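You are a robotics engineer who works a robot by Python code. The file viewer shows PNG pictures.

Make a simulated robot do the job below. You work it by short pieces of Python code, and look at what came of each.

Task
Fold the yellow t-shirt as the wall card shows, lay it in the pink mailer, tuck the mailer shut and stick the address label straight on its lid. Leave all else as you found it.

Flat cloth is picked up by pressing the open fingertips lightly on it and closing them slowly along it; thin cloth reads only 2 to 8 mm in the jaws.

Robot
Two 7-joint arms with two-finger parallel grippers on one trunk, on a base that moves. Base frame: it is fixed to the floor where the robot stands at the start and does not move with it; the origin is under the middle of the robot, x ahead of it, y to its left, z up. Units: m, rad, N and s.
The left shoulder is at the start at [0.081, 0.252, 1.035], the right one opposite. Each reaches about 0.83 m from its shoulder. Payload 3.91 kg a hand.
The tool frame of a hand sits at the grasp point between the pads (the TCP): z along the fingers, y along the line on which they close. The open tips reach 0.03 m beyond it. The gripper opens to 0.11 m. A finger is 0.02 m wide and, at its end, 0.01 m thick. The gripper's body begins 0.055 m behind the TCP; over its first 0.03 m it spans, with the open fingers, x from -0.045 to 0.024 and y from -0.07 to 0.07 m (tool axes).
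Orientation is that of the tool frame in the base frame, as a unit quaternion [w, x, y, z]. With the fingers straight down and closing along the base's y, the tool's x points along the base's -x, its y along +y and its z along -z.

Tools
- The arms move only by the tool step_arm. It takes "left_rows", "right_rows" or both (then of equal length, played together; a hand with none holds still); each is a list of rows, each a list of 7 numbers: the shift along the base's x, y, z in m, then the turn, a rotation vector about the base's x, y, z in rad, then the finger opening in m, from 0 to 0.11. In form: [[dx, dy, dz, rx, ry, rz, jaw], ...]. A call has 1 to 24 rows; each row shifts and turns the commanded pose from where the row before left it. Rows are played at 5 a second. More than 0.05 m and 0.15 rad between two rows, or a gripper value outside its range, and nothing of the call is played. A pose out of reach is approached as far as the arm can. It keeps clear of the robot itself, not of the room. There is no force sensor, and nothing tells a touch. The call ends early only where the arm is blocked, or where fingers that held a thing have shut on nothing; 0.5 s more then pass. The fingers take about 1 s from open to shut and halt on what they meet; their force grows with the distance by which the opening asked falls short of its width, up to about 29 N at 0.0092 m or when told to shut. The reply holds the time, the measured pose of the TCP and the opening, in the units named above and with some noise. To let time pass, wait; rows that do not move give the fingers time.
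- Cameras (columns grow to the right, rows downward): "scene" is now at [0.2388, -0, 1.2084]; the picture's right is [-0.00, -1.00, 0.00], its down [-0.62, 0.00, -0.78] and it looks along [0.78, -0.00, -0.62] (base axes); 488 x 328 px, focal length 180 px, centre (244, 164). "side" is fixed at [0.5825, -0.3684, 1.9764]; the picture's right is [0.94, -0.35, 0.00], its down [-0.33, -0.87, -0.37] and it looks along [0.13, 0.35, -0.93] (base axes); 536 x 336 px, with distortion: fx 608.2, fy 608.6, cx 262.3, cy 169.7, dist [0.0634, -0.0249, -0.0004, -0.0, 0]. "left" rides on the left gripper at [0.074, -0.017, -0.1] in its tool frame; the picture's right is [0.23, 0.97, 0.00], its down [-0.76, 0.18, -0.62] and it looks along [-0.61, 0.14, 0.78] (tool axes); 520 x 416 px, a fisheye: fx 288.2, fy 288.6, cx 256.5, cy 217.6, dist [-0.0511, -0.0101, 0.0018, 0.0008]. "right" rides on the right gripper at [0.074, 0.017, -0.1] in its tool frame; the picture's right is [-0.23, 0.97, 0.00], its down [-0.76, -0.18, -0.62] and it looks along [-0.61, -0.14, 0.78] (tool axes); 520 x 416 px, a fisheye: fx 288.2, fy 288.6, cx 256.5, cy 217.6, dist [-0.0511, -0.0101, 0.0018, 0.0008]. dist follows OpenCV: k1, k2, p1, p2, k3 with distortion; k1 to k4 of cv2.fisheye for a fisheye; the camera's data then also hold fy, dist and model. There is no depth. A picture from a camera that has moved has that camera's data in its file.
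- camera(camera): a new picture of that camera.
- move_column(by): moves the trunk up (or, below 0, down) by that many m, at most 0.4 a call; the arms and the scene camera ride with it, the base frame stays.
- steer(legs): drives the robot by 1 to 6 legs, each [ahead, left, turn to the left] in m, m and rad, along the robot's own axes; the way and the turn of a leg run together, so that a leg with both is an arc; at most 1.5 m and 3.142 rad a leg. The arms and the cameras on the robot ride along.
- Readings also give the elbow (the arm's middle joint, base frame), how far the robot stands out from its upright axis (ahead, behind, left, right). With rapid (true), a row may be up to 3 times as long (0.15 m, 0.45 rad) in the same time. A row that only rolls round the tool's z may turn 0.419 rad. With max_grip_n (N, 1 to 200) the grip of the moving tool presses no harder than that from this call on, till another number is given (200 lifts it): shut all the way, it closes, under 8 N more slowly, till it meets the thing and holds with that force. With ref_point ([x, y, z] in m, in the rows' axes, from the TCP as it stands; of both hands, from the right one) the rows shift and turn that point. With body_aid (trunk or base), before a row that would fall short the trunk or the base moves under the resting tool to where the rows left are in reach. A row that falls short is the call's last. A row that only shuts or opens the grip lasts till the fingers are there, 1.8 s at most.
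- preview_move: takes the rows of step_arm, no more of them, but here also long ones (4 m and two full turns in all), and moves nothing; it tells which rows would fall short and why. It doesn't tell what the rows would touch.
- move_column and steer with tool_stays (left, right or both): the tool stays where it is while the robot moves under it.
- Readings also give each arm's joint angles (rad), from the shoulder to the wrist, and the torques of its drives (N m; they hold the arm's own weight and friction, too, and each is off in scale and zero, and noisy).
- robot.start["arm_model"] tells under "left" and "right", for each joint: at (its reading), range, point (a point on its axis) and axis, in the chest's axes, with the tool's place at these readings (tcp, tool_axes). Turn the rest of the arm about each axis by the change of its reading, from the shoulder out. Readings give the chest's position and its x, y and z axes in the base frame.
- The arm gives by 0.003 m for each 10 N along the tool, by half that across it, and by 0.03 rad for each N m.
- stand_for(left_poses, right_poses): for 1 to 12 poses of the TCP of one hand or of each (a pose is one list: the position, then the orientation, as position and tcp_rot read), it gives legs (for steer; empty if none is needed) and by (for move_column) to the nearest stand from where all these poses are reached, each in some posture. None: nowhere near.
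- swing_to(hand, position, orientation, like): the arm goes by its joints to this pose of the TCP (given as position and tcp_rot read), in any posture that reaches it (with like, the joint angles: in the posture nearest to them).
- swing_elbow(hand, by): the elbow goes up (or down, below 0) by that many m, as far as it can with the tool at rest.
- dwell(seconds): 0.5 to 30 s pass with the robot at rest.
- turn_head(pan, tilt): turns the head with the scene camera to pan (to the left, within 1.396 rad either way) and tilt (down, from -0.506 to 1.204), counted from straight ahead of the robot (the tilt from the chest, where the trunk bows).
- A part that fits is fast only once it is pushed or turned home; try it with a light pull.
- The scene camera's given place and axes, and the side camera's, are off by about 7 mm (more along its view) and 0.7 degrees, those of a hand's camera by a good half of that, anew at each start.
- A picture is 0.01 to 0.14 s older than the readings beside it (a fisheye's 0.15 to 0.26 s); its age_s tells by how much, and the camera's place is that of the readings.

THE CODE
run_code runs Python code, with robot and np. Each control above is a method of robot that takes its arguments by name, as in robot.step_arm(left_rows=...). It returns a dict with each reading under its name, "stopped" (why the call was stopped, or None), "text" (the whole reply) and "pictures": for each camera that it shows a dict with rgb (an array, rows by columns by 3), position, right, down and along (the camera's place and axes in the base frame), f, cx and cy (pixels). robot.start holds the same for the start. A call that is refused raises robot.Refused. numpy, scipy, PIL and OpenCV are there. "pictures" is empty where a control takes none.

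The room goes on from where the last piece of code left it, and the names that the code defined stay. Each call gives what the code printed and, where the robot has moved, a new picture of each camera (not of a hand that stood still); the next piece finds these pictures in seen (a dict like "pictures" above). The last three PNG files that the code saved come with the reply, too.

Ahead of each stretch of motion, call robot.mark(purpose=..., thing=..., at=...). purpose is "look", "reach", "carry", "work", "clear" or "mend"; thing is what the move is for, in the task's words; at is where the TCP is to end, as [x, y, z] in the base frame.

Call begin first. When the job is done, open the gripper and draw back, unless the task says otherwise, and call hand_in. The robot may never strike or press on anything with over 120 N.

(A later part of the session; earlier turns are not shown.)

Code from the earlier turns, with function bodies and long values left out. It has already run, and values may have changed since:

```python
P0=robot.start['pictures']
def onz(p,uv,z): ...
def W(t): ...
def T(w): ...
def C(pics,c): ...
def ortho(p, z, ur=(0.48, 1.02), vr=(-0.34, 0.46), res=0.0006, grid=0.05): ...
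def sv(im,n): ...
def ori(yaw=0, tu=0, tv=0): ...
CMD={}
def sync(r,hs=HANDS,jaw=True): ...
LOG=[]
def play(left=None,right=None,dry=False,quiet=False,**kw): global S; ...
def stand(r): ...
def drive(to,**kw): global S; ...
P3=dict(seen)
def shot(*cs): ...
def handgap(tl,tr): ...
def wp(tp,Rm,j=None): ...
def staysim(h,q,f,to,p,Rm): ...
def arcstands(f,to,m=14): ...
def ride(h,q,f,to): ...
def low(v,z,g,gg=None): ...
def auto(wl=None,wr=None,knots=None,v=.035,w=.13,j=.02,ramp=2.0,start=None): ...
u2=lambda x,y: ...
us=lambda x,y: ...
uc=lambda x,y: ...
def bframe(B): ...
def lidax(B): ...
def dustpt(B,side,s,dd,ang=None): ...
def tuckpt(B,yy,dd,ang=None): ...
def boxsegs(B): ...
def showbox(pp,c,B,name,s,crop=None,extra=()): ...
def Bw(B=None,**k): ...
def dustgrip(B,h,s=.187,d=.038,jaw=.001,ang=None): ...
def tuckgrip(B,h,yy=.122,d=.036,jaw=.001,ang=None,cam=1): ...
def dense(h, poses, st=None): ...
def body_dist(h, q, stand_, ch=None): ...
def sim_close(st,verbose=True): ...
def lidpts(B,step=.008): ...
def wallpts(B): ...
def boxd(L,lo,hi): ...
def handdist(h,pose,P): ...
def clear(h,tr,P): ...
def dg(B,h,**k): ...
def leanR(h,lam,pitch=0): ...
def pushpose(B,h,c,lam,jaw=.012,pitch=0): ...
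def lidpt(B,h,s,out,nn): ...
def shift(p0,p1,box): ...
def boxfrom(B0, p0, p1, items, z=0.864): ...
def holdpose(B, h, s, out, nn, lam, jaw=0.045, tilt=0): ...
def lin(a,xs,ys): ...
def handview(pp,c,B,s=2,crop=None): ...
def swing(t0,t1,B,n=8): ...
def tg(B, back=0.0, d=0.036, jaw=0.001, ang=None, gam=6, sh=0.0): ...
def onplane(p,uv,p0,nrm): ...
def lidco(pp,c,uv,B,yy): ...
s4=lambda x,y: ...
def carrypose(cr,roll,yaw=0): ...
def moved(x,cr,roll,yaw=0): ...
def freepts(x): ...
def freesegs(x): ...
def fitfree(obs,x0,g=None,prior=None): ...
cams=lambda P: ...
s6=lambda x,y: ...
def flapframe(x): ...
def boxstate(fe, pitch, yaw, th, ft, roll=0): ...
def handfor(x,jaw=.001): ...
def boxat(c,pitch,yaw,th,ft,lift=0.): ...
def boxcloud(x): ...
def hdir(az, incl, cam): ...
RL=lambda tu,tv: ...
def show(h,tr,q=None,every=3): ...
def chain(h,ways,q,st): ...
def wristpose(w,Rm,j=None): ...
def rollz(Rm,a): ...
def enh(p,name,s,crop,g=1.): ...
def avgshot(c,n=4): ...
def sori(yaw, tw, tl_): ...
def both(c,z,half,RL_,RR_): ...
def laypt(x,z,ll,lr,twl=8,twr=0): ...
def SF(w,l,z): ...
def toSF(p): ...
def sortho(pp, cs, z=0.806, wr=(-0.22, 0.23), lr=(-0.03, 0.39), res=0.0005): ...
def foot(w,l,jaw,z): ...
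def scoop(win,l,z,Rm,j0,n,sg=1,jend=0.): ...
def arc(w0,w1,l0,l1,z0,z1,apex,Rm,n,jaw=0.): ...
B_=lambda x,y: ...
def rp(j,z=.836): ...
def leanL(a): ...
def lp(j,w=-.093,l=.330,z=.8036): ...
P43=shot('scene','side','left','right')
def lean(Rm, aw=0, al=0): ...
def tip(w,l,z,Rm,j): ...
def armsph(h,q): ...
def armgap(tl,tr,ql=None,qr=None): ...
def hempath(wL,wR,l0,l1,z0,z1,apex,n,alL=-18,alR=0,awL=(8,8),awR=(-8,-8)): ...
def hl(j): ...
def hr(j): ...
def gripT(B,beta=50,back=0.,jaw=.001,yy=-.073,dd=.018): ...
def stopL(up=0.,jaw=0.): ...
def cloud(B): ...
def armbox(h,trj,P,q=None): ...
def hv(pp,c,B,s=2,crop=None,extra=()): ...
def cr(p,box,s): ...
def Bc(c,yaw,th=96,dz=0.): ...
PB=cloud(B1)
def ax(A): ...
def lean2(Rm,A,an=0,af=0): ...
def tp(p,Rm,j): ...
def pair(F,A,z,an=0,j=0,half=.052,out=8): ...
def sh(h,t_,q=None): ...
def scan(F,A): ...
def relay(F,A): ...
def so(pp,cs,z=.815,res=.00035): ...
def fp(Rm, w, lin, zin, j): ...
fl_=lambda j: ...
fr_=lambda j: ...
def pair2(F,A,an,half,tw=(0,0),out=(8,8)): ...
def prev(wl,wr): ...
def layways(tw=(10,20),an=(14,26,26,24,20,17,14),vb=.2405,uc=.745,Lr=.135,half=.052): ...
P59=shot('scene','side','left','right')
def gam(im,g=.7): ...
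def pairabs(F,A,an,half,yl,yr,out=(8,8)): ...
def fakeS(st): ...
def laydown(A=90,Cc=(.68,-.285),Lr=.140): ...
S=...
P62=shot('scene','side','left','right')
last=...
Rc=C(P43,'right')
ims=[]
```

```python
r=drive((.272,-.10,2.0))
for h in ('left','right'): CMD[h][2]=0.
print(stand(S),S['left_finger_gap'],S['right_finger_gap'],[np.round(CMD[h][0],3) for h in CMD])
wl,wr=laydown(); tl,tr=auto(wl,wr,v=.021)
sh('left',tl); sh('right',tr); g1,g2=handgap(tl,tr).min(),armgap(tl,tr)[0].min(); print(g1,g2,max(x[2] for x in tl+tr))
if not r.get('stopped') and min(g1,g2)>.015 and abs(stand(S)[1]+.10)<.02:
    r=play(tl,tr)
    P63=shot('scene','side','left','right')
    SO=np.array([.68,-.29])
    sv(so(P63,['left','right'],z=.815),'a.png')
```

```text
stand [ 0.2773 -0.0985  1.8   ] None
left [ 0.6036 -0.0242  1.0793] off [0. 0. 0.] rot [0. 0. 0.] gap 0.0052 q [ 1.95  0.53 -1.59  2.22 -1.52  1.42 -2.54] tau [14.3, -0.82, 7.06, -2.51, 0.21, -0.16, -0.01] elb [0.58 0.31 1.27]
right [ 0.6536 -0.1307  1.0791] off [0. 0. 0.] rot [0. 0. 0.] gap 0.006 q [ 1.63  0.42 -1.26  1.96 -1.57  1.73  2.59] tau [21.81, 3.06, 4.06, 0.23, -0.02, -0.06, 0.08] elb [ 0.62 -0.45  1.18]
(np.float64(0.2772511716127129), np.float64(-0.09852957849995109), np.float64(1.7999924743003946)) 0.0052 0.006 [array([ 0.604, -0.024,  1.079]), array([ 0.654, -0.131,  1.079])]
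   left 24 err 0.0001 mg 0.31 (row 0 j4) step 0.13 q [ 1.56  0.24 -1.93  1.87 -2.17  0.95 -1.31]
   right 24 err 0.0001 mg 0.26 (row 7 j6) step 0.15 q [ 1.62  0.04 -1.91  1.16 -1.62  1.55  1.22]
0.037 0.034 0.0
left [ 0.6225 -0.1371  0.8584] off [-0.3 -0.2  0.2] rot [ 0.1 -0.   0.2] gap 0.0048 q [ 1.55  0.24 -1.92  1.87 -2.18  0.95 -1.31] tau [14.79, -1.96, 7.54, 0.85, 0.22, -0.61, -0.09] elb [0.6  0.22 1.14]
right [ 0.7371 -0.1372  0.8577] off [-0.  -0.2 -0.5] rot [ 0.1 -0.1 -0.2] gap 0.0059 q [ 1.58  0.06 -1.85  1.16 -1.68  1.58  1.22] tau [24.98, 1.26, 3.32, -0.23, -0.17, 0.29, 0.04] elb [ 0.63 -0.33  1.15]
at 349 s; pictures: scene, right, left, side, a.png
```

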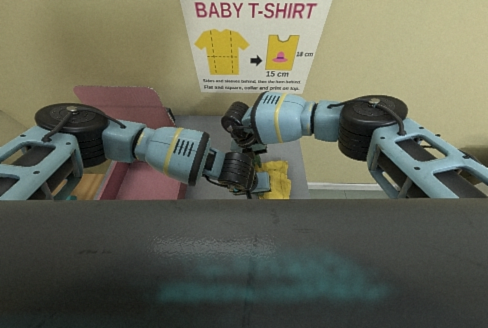

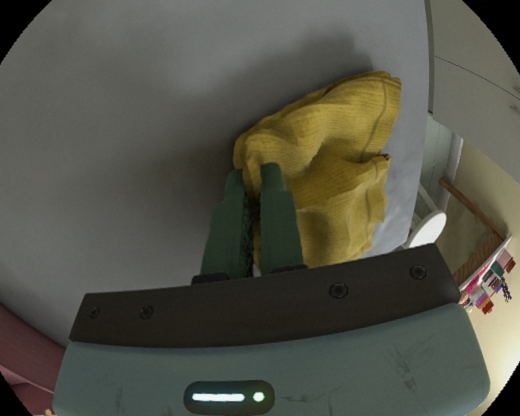

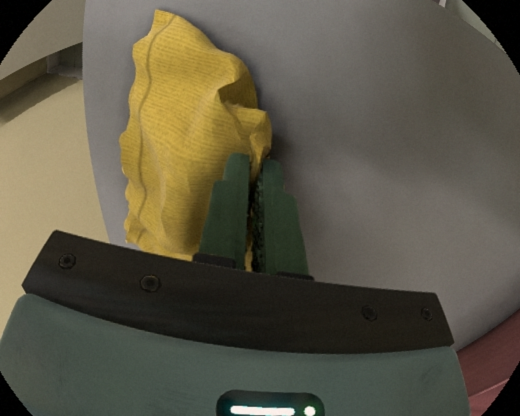

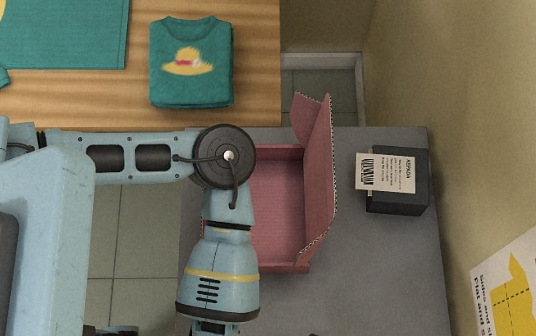

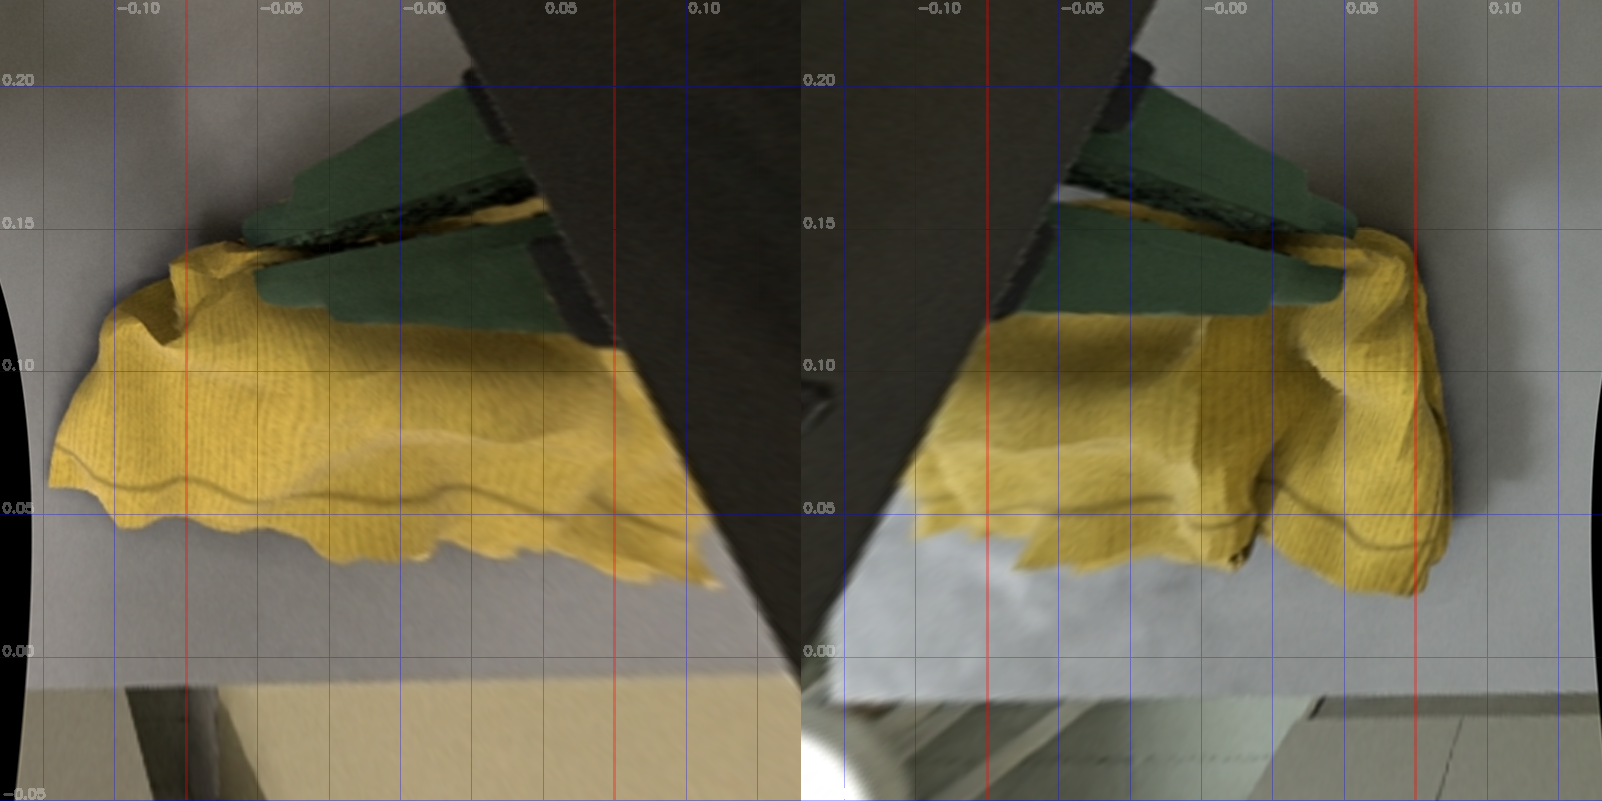

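```python
RLu=lean2(ori(0),90,0,4); RRu=lean2(ori(180),90,12,-4)
pL,RL_,_=CMD['left']; pR,RR_,_=CMD['right']
wl=[[pL+np.array([0,0,.002]),RL_,.018],[pL+np.array([-.002,.002,.035]),lean2(ori(0),90,-16,8),.032],tp(SF(-.08,.09,.895),lean2(ori(0),90,-6,6),.04),tp(SF(-.098,.055,.872),RLu,.042)]
wr=[[pR+np.array([0,0,.002]),RR_,.018],[pR+np.array([.002,.002,.035]),lean2(ori(180),90,-16,-8),.032],tp(SF(.058,.08,.895),lean2(ori(180),90,0,-6),.04),tp(SF(.06,.025,.872),RRu,.042)]
tl,tr=auto(wl,wr,v=.018)
sh('left',tl); sh('right',tr); g1,g2=handgap(tl,tr).min(),armgap(tl,tr)[0].min(); print(g1,g2)
robot.mark(purpose='mend',thing='yellow t-shirt',at=[float(x) for x in W(SF(-.098,.06,.835))])
if min(g1,g2)>.015:
    r=play(tl,tr)
    P64=shot('scene','side','left','right')
    sv(sortho(P64,['left','right'],z=.81,wr=(-.16,.14),lr=(-.05,.23),res=.00035),'a.png')
    sv(gam(cr(P64['right'],(0,0,520,416),2),.85),'b.png'); sv(gam(cr(P64['left'],(0,0,520,416),2),.85),'c.png')
```

```text
left 14 err 0.0001 mg 0.18 (row 13 j2) step 0.06 q [ 1.62 -0.22 -1.83  1.56 -1.84  1.37 -1.33]
   right 14 err 0.0000 mg 0.41 (row 2 j6) step 0.09 q [ 1.56  0.75 -1.65  1.68 -1.61  1.21  0.94]
0.037 0.037
left [ 0.5792 -0.235   0.9021] off [-0.7  0.   0.2] rot [ 0.2 -0.1  0.2] gap 0.0421 q [ 1.66 -0.23 -1.86  1.57 -1.81  1.34 -1.32] tau [13.63, -2.28, 7.45, -0.38, -0.01, -0.26, -0.04] elb [0.61 0.06 1.17]
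right [ 0.7419 -0.2716  0.901 ] off [-0.2 -0.4 -0.3] rot [-0.3  0.1  0.2] gap 0.0414 q [ 1.57  0.75 -1.66  1.68 -1.6   1.21  0.94] tau [21.71, 3.41, 4.34, 1.34, -0.01, -0.25, 0.08] elb [ 0.57 -0.54  1.16]
at 352 s; pictures: scene, right, left, side, a.png, b.png, c.png
```

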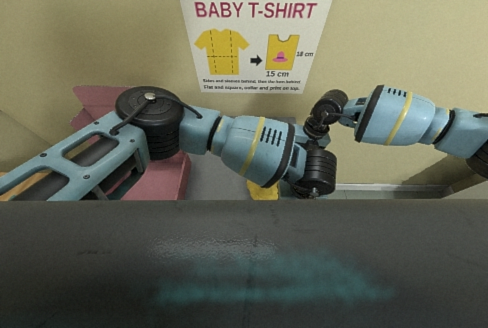

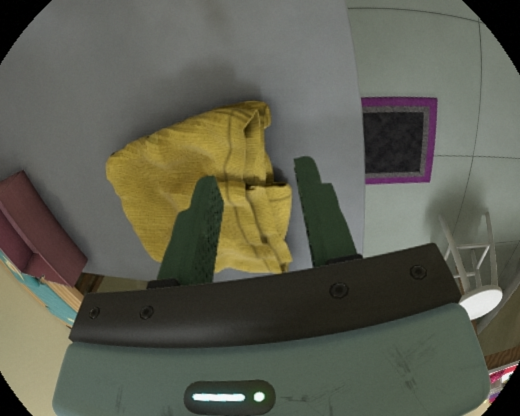

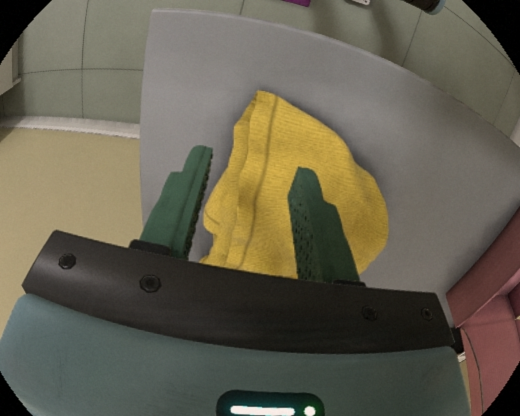

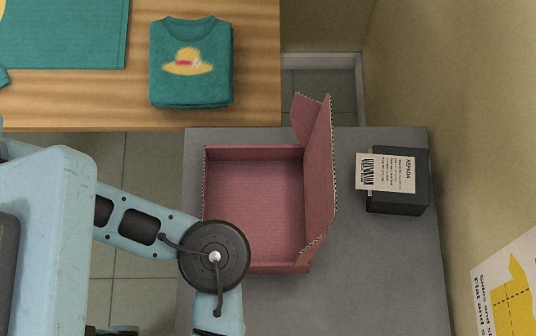

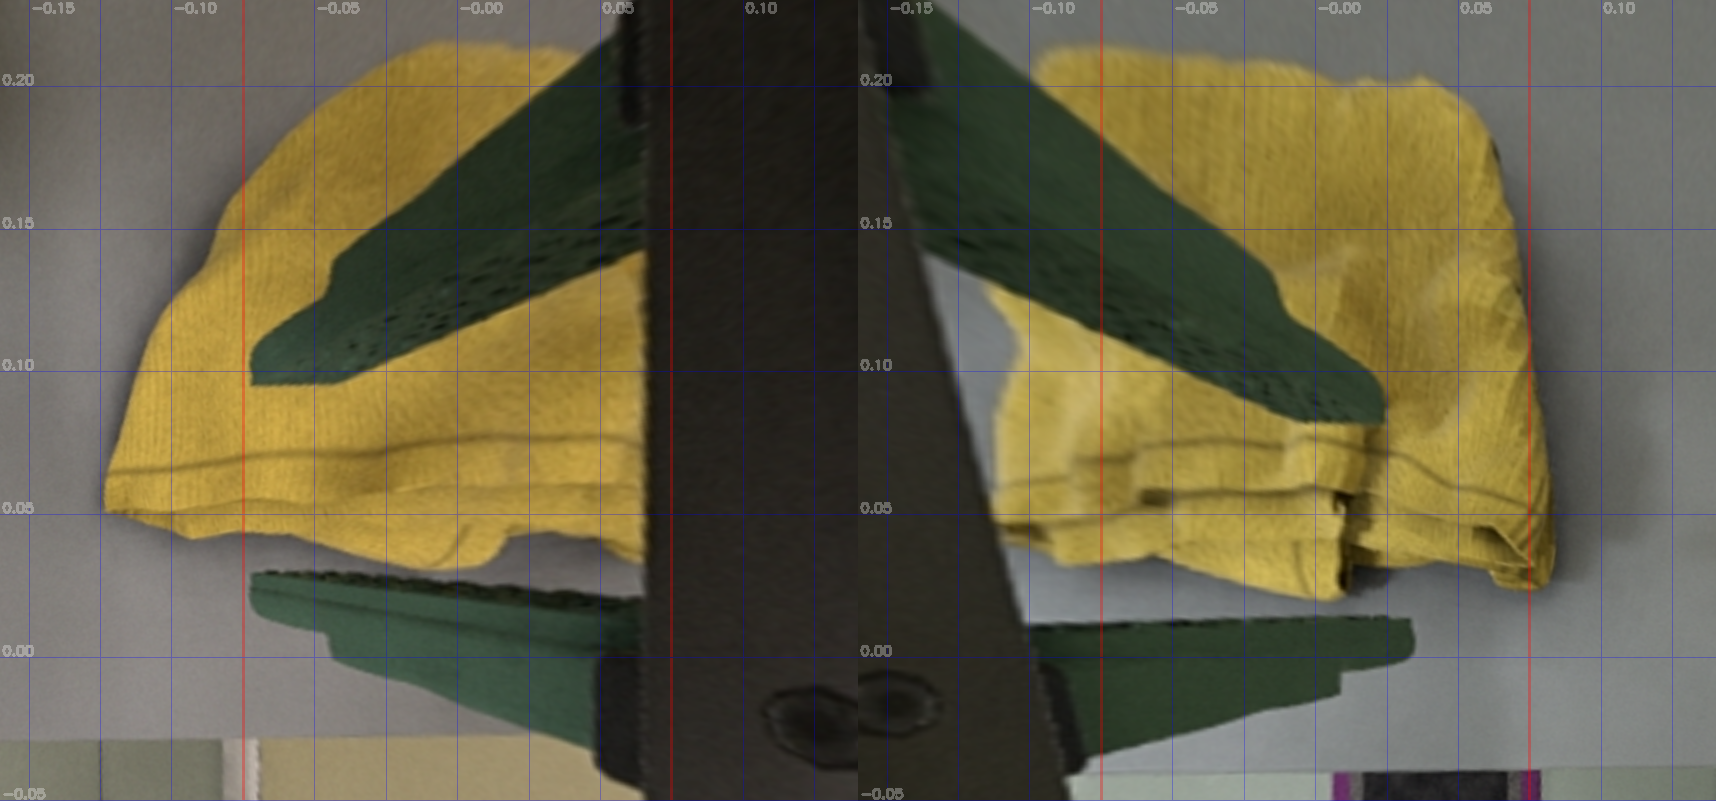

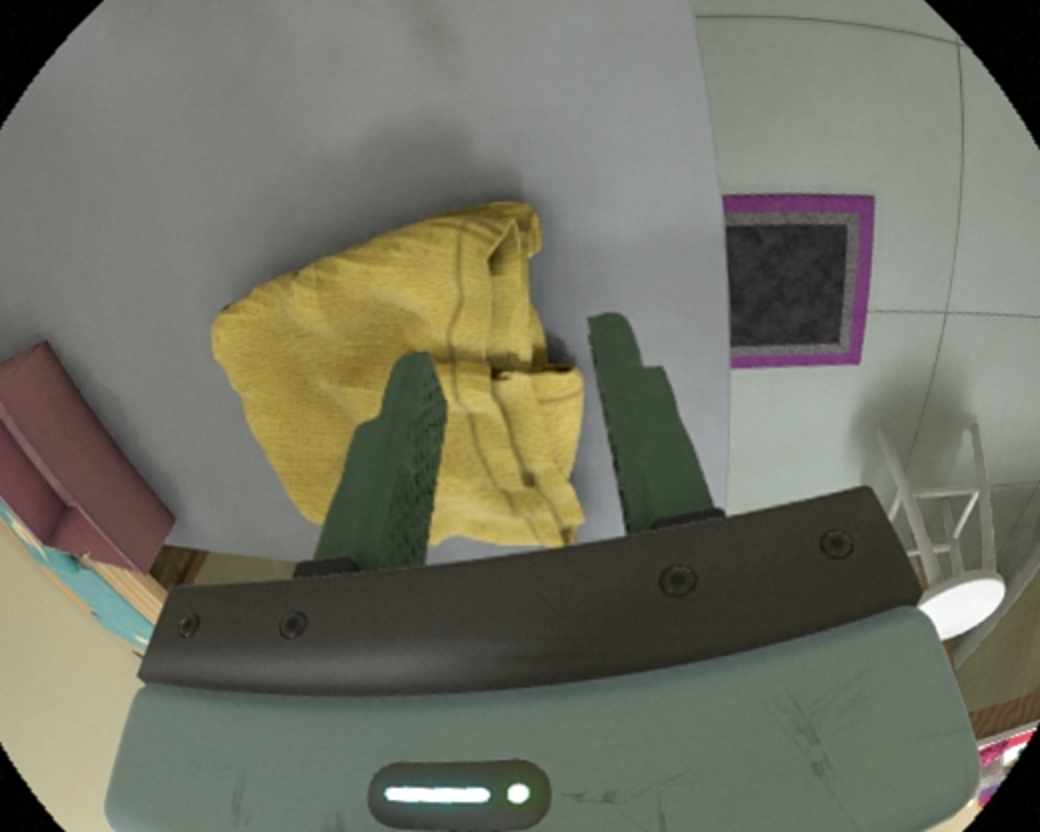

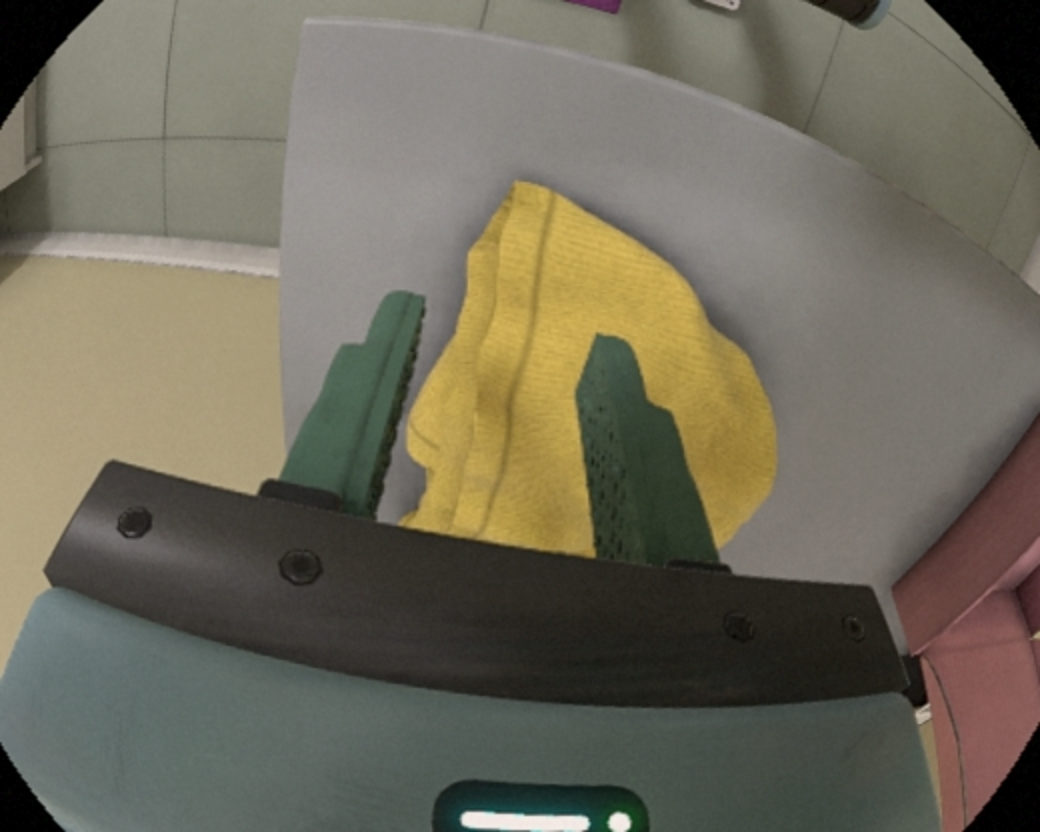

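```python
def fm(Rm,w,lin,zin,j,th=.005):
    y=Rm[:,1]*np.sign(Rm[1,1])   # toward +l ; the inner finger is on the +l side
    return tp(SF(w,lin,zin)-y*max(j,th)/2,Rm,j)
fl_=lambda j:fm(RLu,-.104,.076,.8032,j)
fr_=lambda j:fm(RRu,.067,.055,.8108,j)
y=RRu[:,1]*np.sign(RRu[1,1]); print(y,.8108-y[2]*.04,.8108-y[2]*.046-.0007)
tl,tr=auto([fl_(.04)],[fr_(.04)],v=.016)
for k in range(1,9):
    tl.append(fl_(.04*(1-k/8))); tr.append(fr_(.04*(1-k/8)))
tl+=[tl[-1]]; tr+=[tr[-1]]
print(handgap(tl,tr).min(),armgap(tl,tr)[0].min()); sh('left',tl); sh('right',tr)
r=play(tl,tr)
P65=shot('left','right')
sv(gam(cr(P65['right'],(0,0,520,416),2),.85),'b.png'); sv(gam(cr(P65['left'],(0,0,520,416),2),.85),'c.png')
```

```text
[0.     0.9781 0.2079] 0.8024835323672896 0.800536062222383
0.075 0.083
   left 16 err 0.0001 mg 0.17 (row 0 j2) step 0.03 q [ 1.38 -0.15 -1.81  1.53 -2.08  1.42 -1.39]
   right 16 err 0.0000 mg 0.81 (row 0 j6) step 0.03 q [ 1.47  0.63 -1.69  1.53 -1.66  1.11  0.93]
left [ 0.5732 -0.2164  0.8331] off [-0.7  0.1 -0. ] rot [0.2 0.2 0.1] gap 0.0038 q [ 1.55 -0.21 -1.98  1.53 -1.9   1.24 -1.31] tau [12.88, -3.44, 6.88, -0.18, 0.14, -0.21, -0.08] elb [0.6  0.07 1.14]
right [ 0.7494 -0.243   0.8396] off [0.3 0.7 0. ] rot [ 0.1  0.3 -0.1] gap 0.0062 q [ 1.46  0.62 -1.68  1.53 -1.66  1.12  0.92] tau [22.48, 3.56, 3.74, 1.16, 0.08, -0.19, 0.06] elb [ 0.58 -0.51  1.13]
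at 360 s; pictures: scene, right, left, side, b.png, c.png
```

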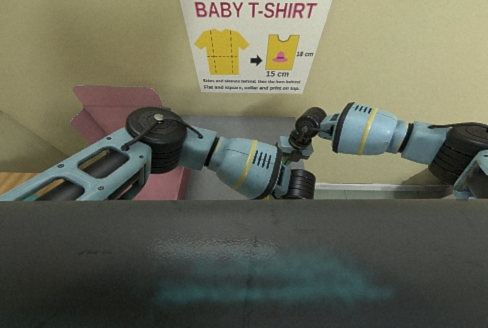

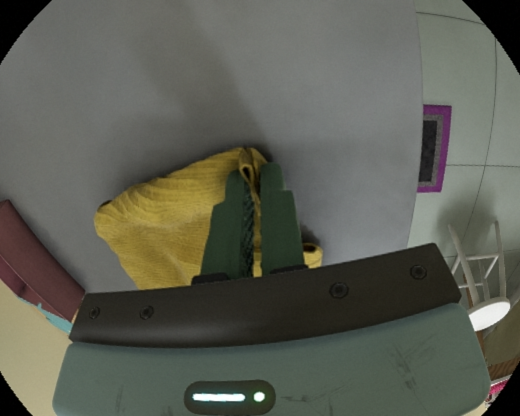

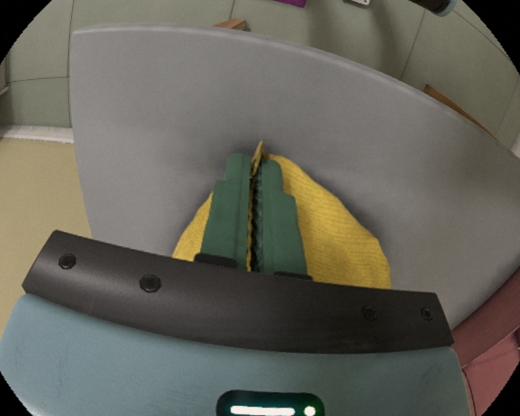

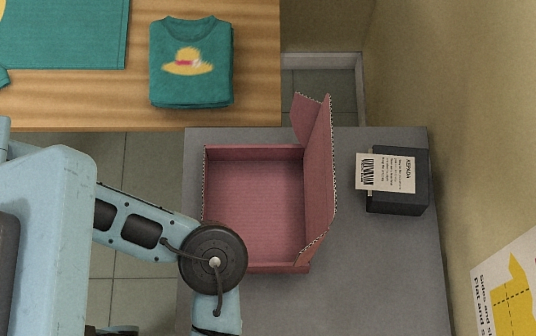

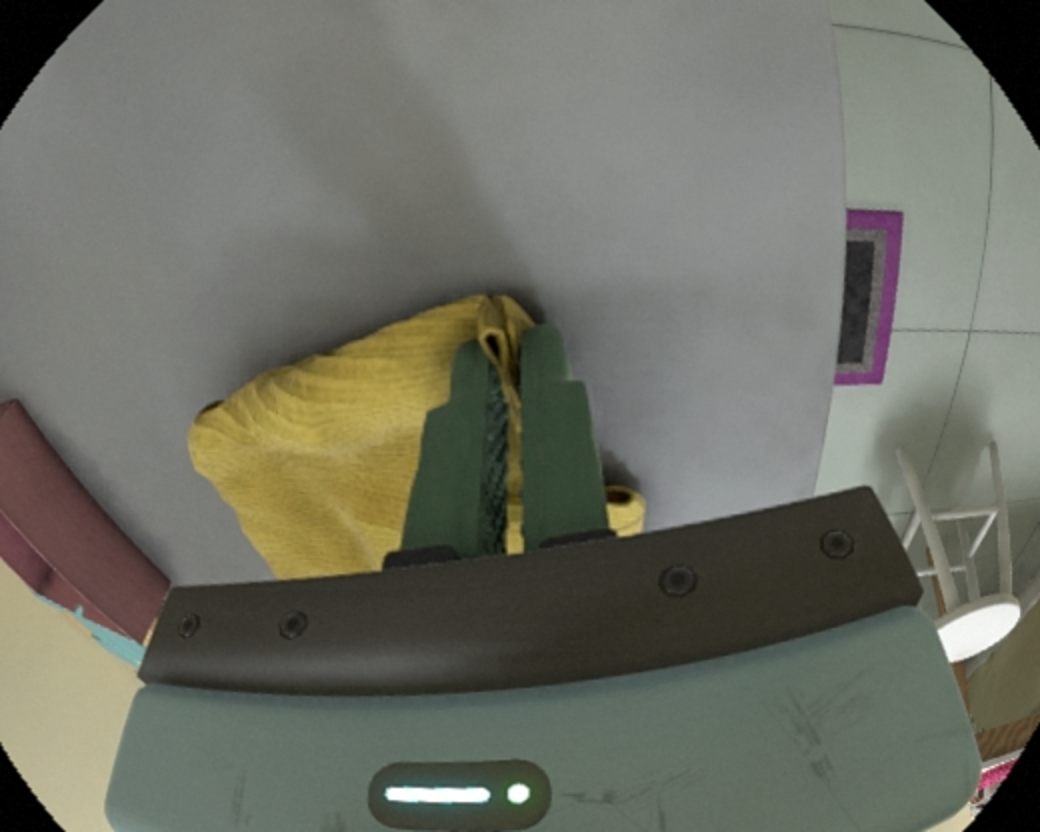

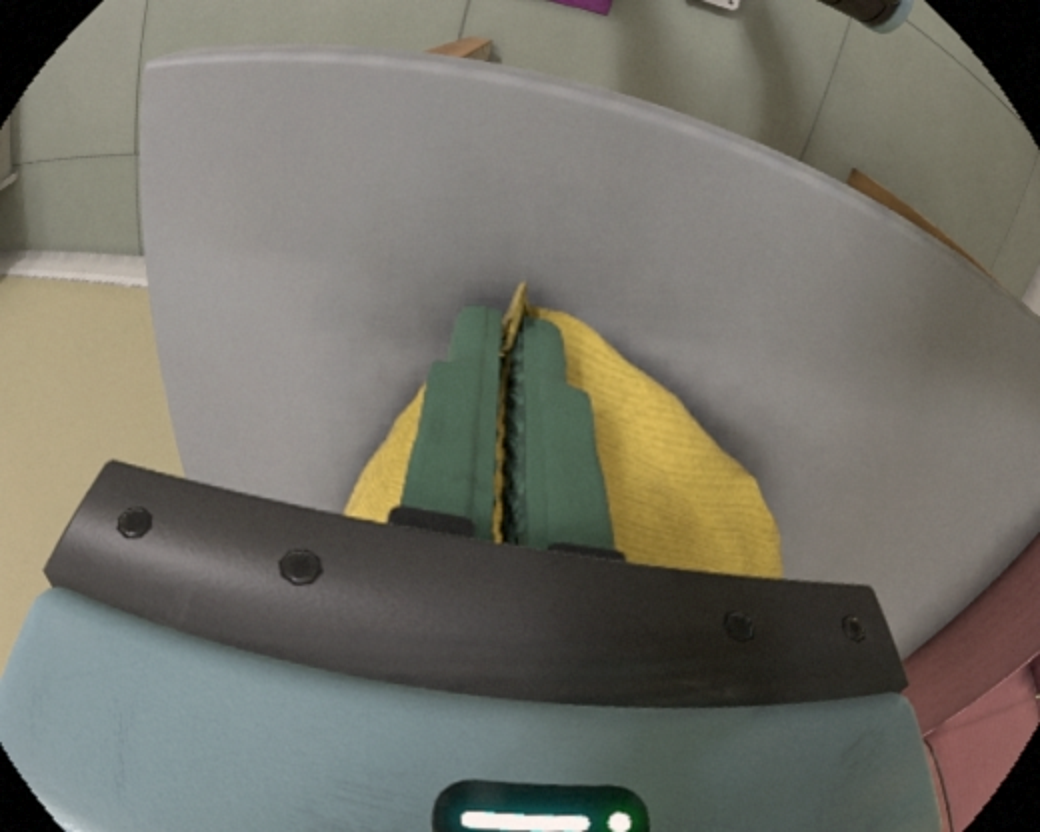

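```python
wl=[tp(SF(-.105,.082,.845),lean2(ori(0),90,0,4),0),tp(SF(-.106,.125,.90),lean2(ori(0),90,4,4),0),tp(SF(-.107,.215,.93),lean2(ori(0),90,10,4),0)]
wr=[tp(SF(.068,.063,.855),lean2(ori(180),90,12,-4),0),tp(SF(.071,.112,.912),lean2(ori(180),90,13,-4),0),tp(SF(.075,.215,.938),lean2(ori(180),90,16,-4),0)]
tl,tr=auto(wl,wr,v=.02)
sh('left',tl); sh('right',tr)
r=play(tl,tr)
P66=shot('scene','side','left','right')
sv(sortho(P66,['left','right'],z=.81,wr=(-.16,.14),lr=(-.05,.28),res=.00035),'a.png')
sv(gam(cr(P66['right'],(0,0,520,416),2),.85),'b.png'); sv(gam(cr(P66['left'],(0,0,520,416),2),.85),'c.png')
```

```text
left 14 err 0.0001 mg 0.20 (row 0 j2) step 0.04 q [ 1.77  0.14 -1.8   2.04 -1.74  1.57 -1.26]
   right 14 err 0.0001 mg 0.71 (row 13 j2) step 0.04 q [ 1.65  0.31 -1.57  1.47 -1.56  1.27  1.16]
left [ 0.5706 -0.0801  0.9592] off [-0.3  0.1 -0.3] rot [0.2 0.  0.1] gap 0.0036 q [ 1.83  0.12 -1.86  2.04 -1.7   1.5  -1.24] tau [14.41, -0.8, 7.14, -0.81, 0.21, 0.06, -0.05] elb [0.63 0.18 1.23]
right [ 0.757  -0.0825  0.9667] off [-0.1  0.8 -0.1] rot [-0.1  0.1 -0.2] gap 0.006 q [ 1.64  0.3  -1.57  1.46 -1.56  1.27  1.16] tau [26.01, 2.77, 4.64, 0.99, -0.01, -0.41, 0.09] elb [ 0.63 -0.41  1.17]
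at 364 s; pictures: scene, right, left, side, a.png, b.png, c.png
```

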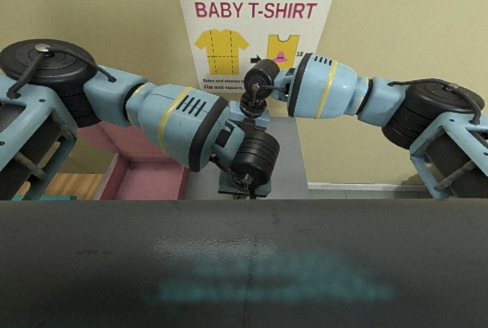

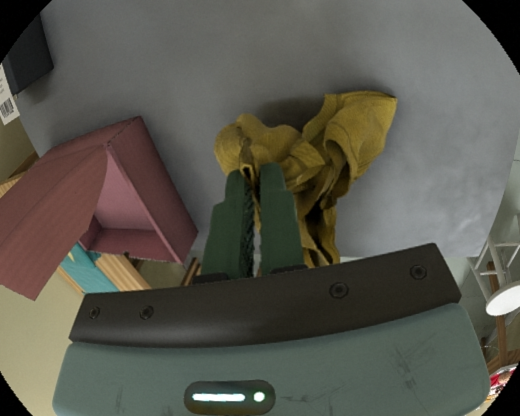

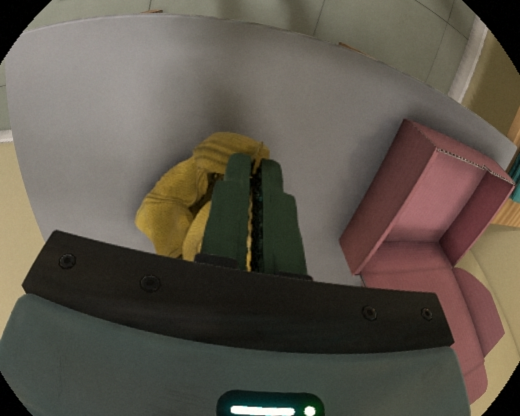

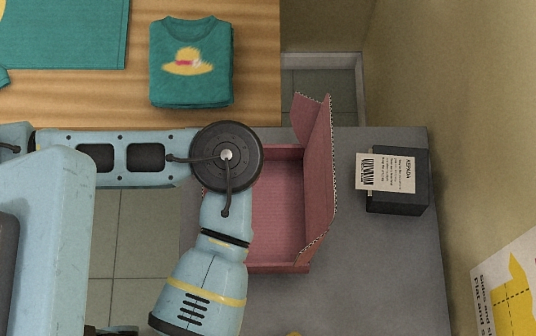

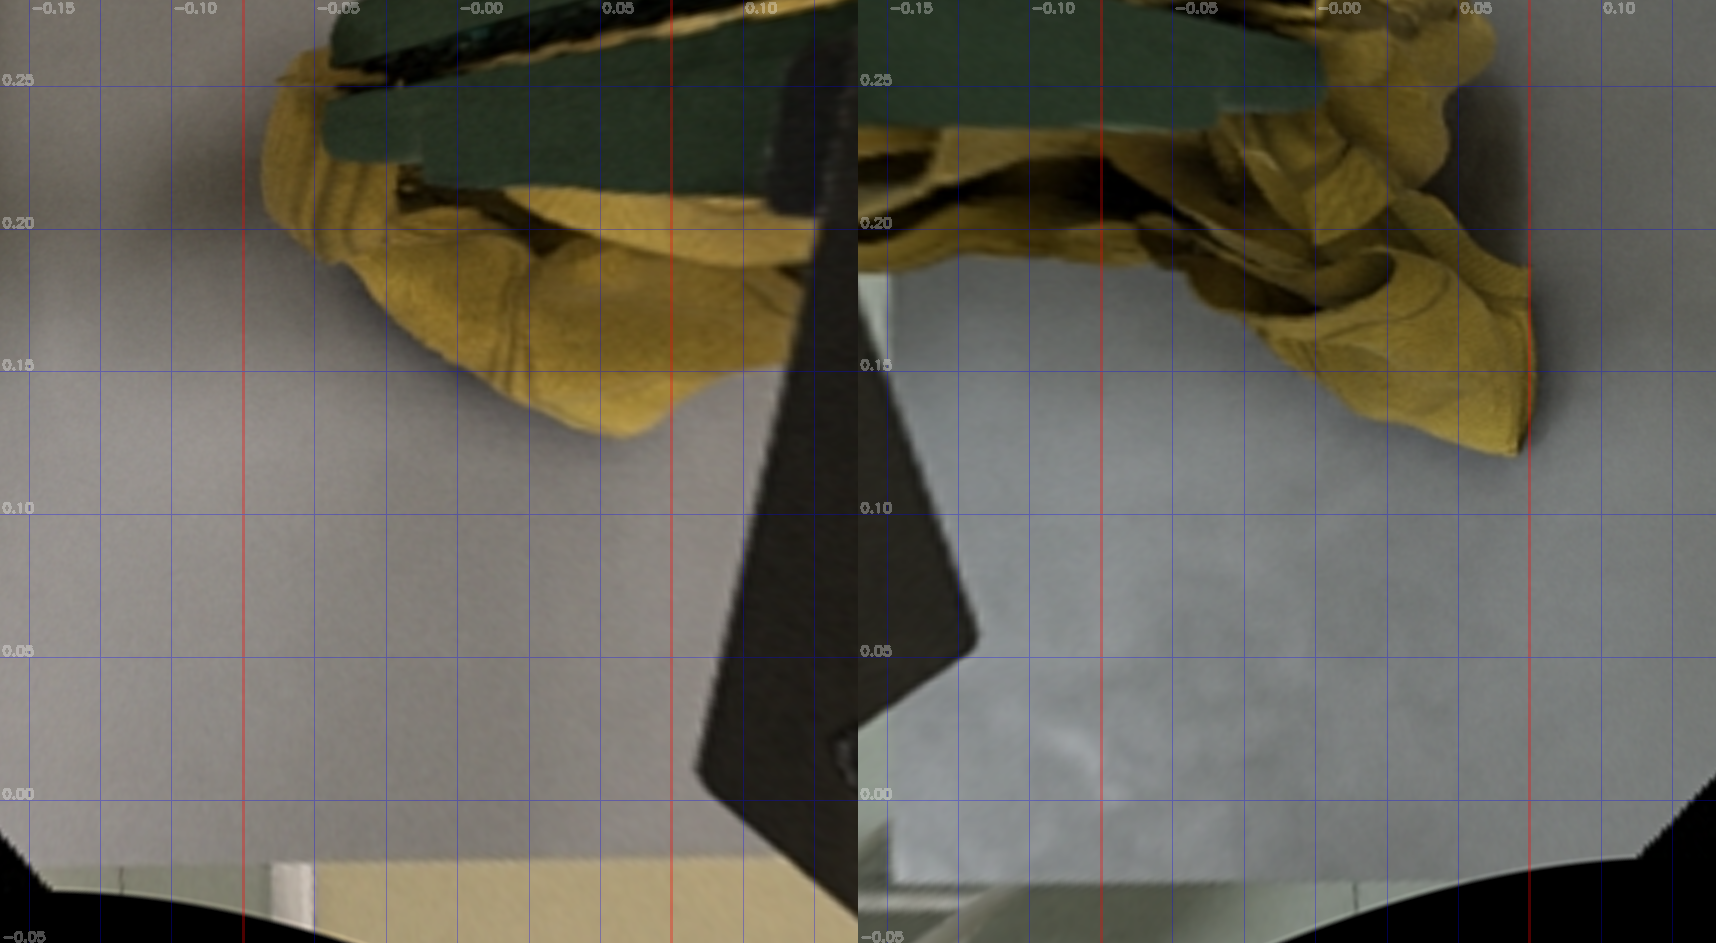

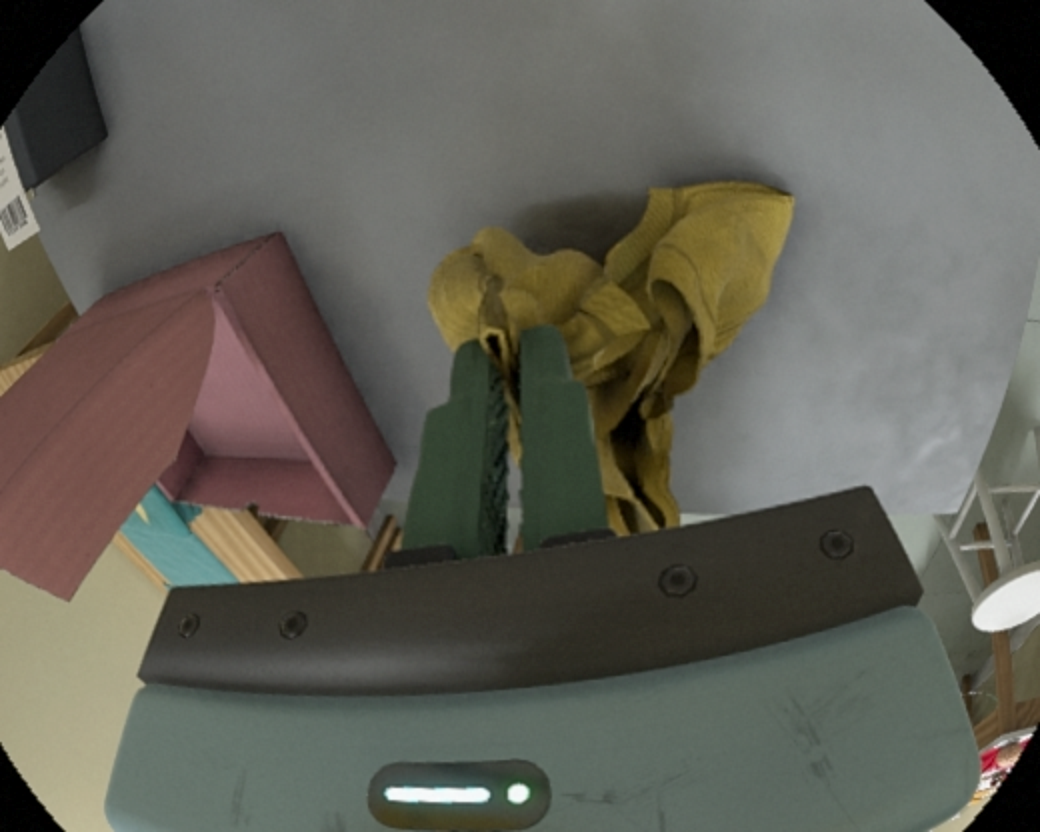

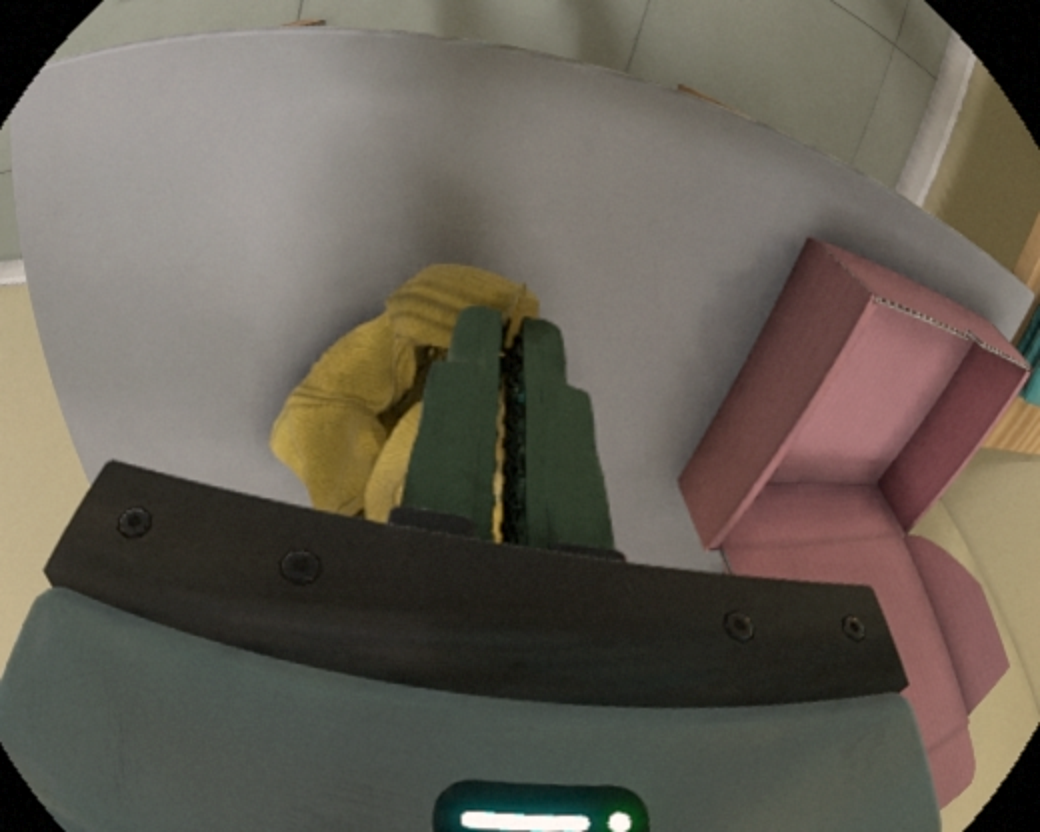

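```python
pr=avgshot('right',5); pl=avgshot('left',4)
sv(gam(cr(pr,(200,80,410,280),5),.55),'a.png')
sv(gam(cr(pl,(125,120,295,275),6),.6),'b.png')
sv(gam(cr(P65['right'],(200,130,330,290),6),.7),'c.png')
```

```text
at 364 s; pictures: a.png, b.png, c.png
```

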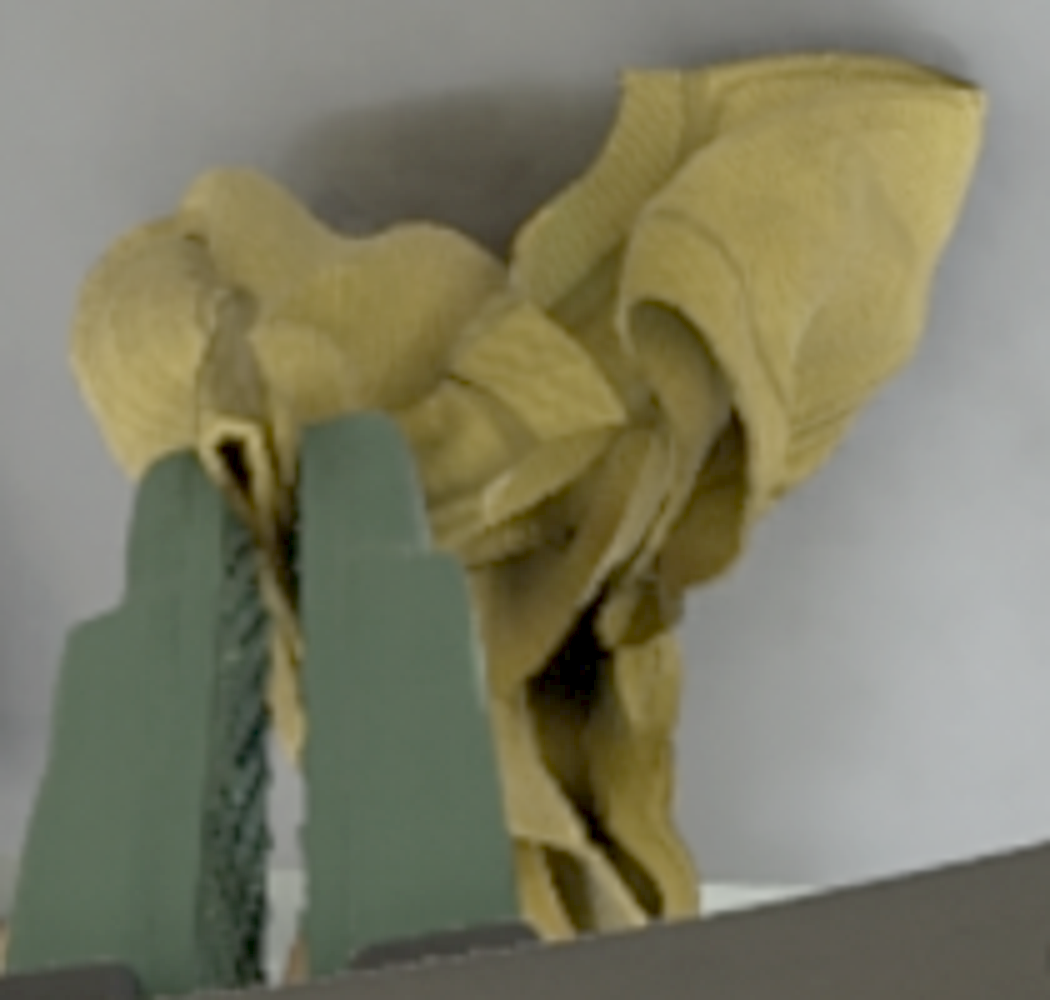

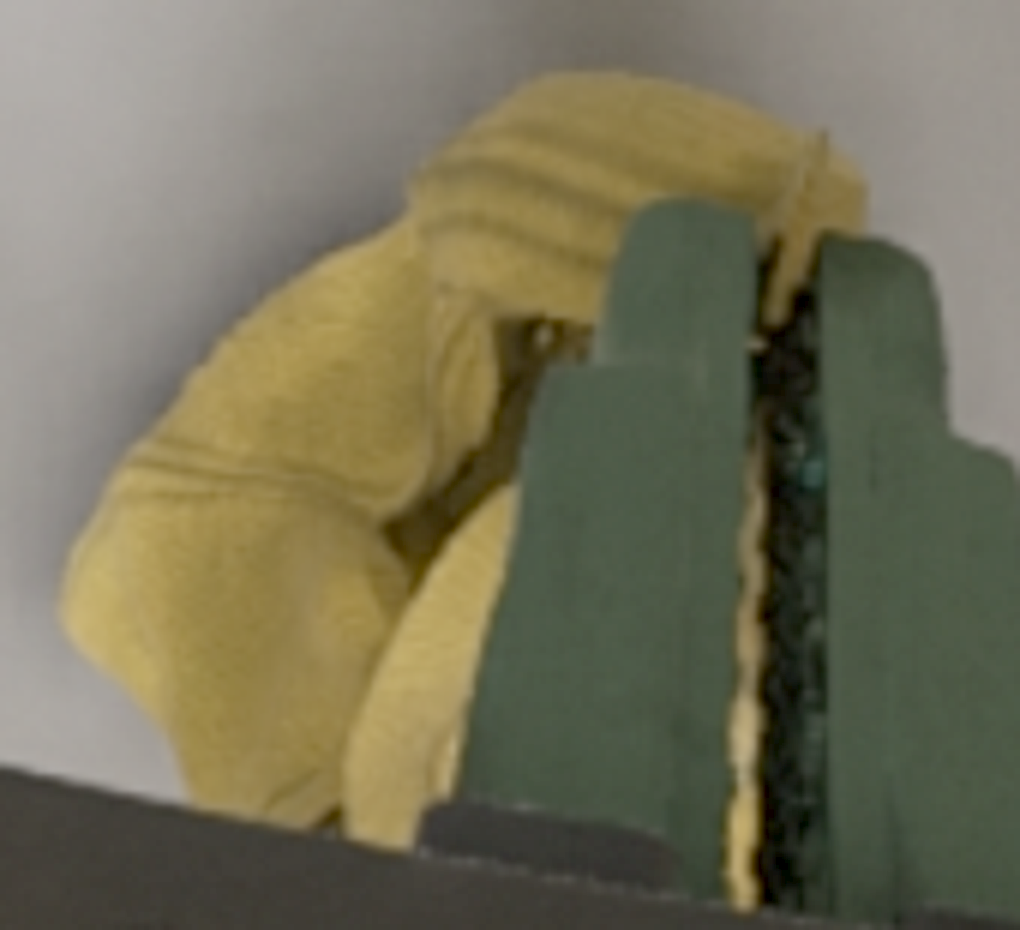

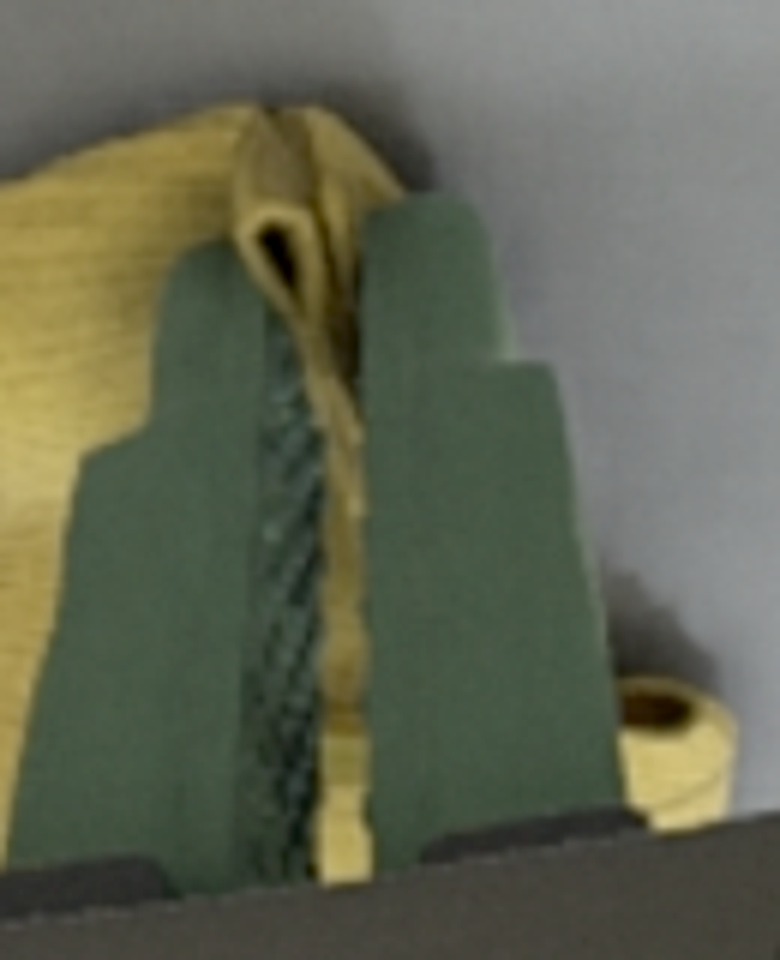

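```python
wl=[tp(SF(-.107,.262,.895),lean2(ori(0),90,10,4),0),tp(SF(-.107,.295,.84),lean2(ori(0),90,10,4),0),tp(SF(-.107,.305,.815),lean2(ori(0),90,10,4),0)]
Rr=lean2(ori(180),90,18,-4)
wr=[tp(SF(.076,.255,.895),Rr,0),tp(SF(.077,.285,.84),Rr,0),tp(SF(.077,.295,.816),Rr,0)]
tl,tr=auto(wl,wr,v=.02)
w2=[tp(SF(.077,.305,.817),Rr,.022),tp(SF(.077,.322,.820),Rr,.03),tp(SF(.079,.322,.845),lean2(ori(180),90,14,-4),.034),tp(SF(.082,.315,.868),lean2(ori(180),90,10,-4),.036)]
_,t2=auto(None,w2,v=.014,start={'right':tr[-1]})
tr+=t2; tl+=[tl[-1]]*len(t2)
sh('left',tl); sh('right',tr); c1=min(handdist('right',x,PB).min() for x in tr); print(c1,min(handdist('left',x,PB).min() for x in tl),armbox('left',tl,PB).min(),armbox('right',tr,PB).min())
if c1>.015:
    r=play(tl,tr)
    P67=shot('scene','side','left','right')
    sv(sortho(P67,['left','right'],z=.81,wr=(-.16,.16),lr=(.05,.38),res=.0004),'a.png')
    sv(gam(cr(P67['right'],(0,0,520,416),2),.8),'b.png'); sv(gam(cr(P67['left'],(0,0,520,416),2),.85),'c.png')
```

```text
left 18 err 0.0000 mg 0.39 (row 4 j4) step 0.04 q [ 1.67  0.33 -2.11  2.07 -2.03  1.33 -1.29]
   right 18 err 0.0001 mg 0.29 (row 17 j2) step 0.06 q [ 1.56 -0.11 -1.64  0.96 -1.62  1.26  1.09]
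0.0492 0.0652 0.113 0.087
left [0.5704 0.0094 0.8447] off [-0.5 -0.4  0.2] rot [ 0.1 -0.   0.2] gap 0.0036 q [ 1.68  0.32 -2.12  2.07 -2.02  1.32 -1.29] tau [14.1, -0.69, 6.1, 0.62, 0.15, 0.03, -0.11] elb [0.61 0.25 1.17]
right [0.7642 0.0203 0.8979] off [0.1 0.5 0.4] rot [ 0.1 -0.  -0. ] gap 0.035 q [ 1.55 -0.11 -1.64  0.96 -1.62  1.26  1.09] tau [25.85, 1.45, 2.92, 0.77, -0.03, -0.18, 0.11] elb [ 0.62 -0.27  1.14]
at 368 s; pictures: scene, right, left, side, a.png, b.png, c.png
```

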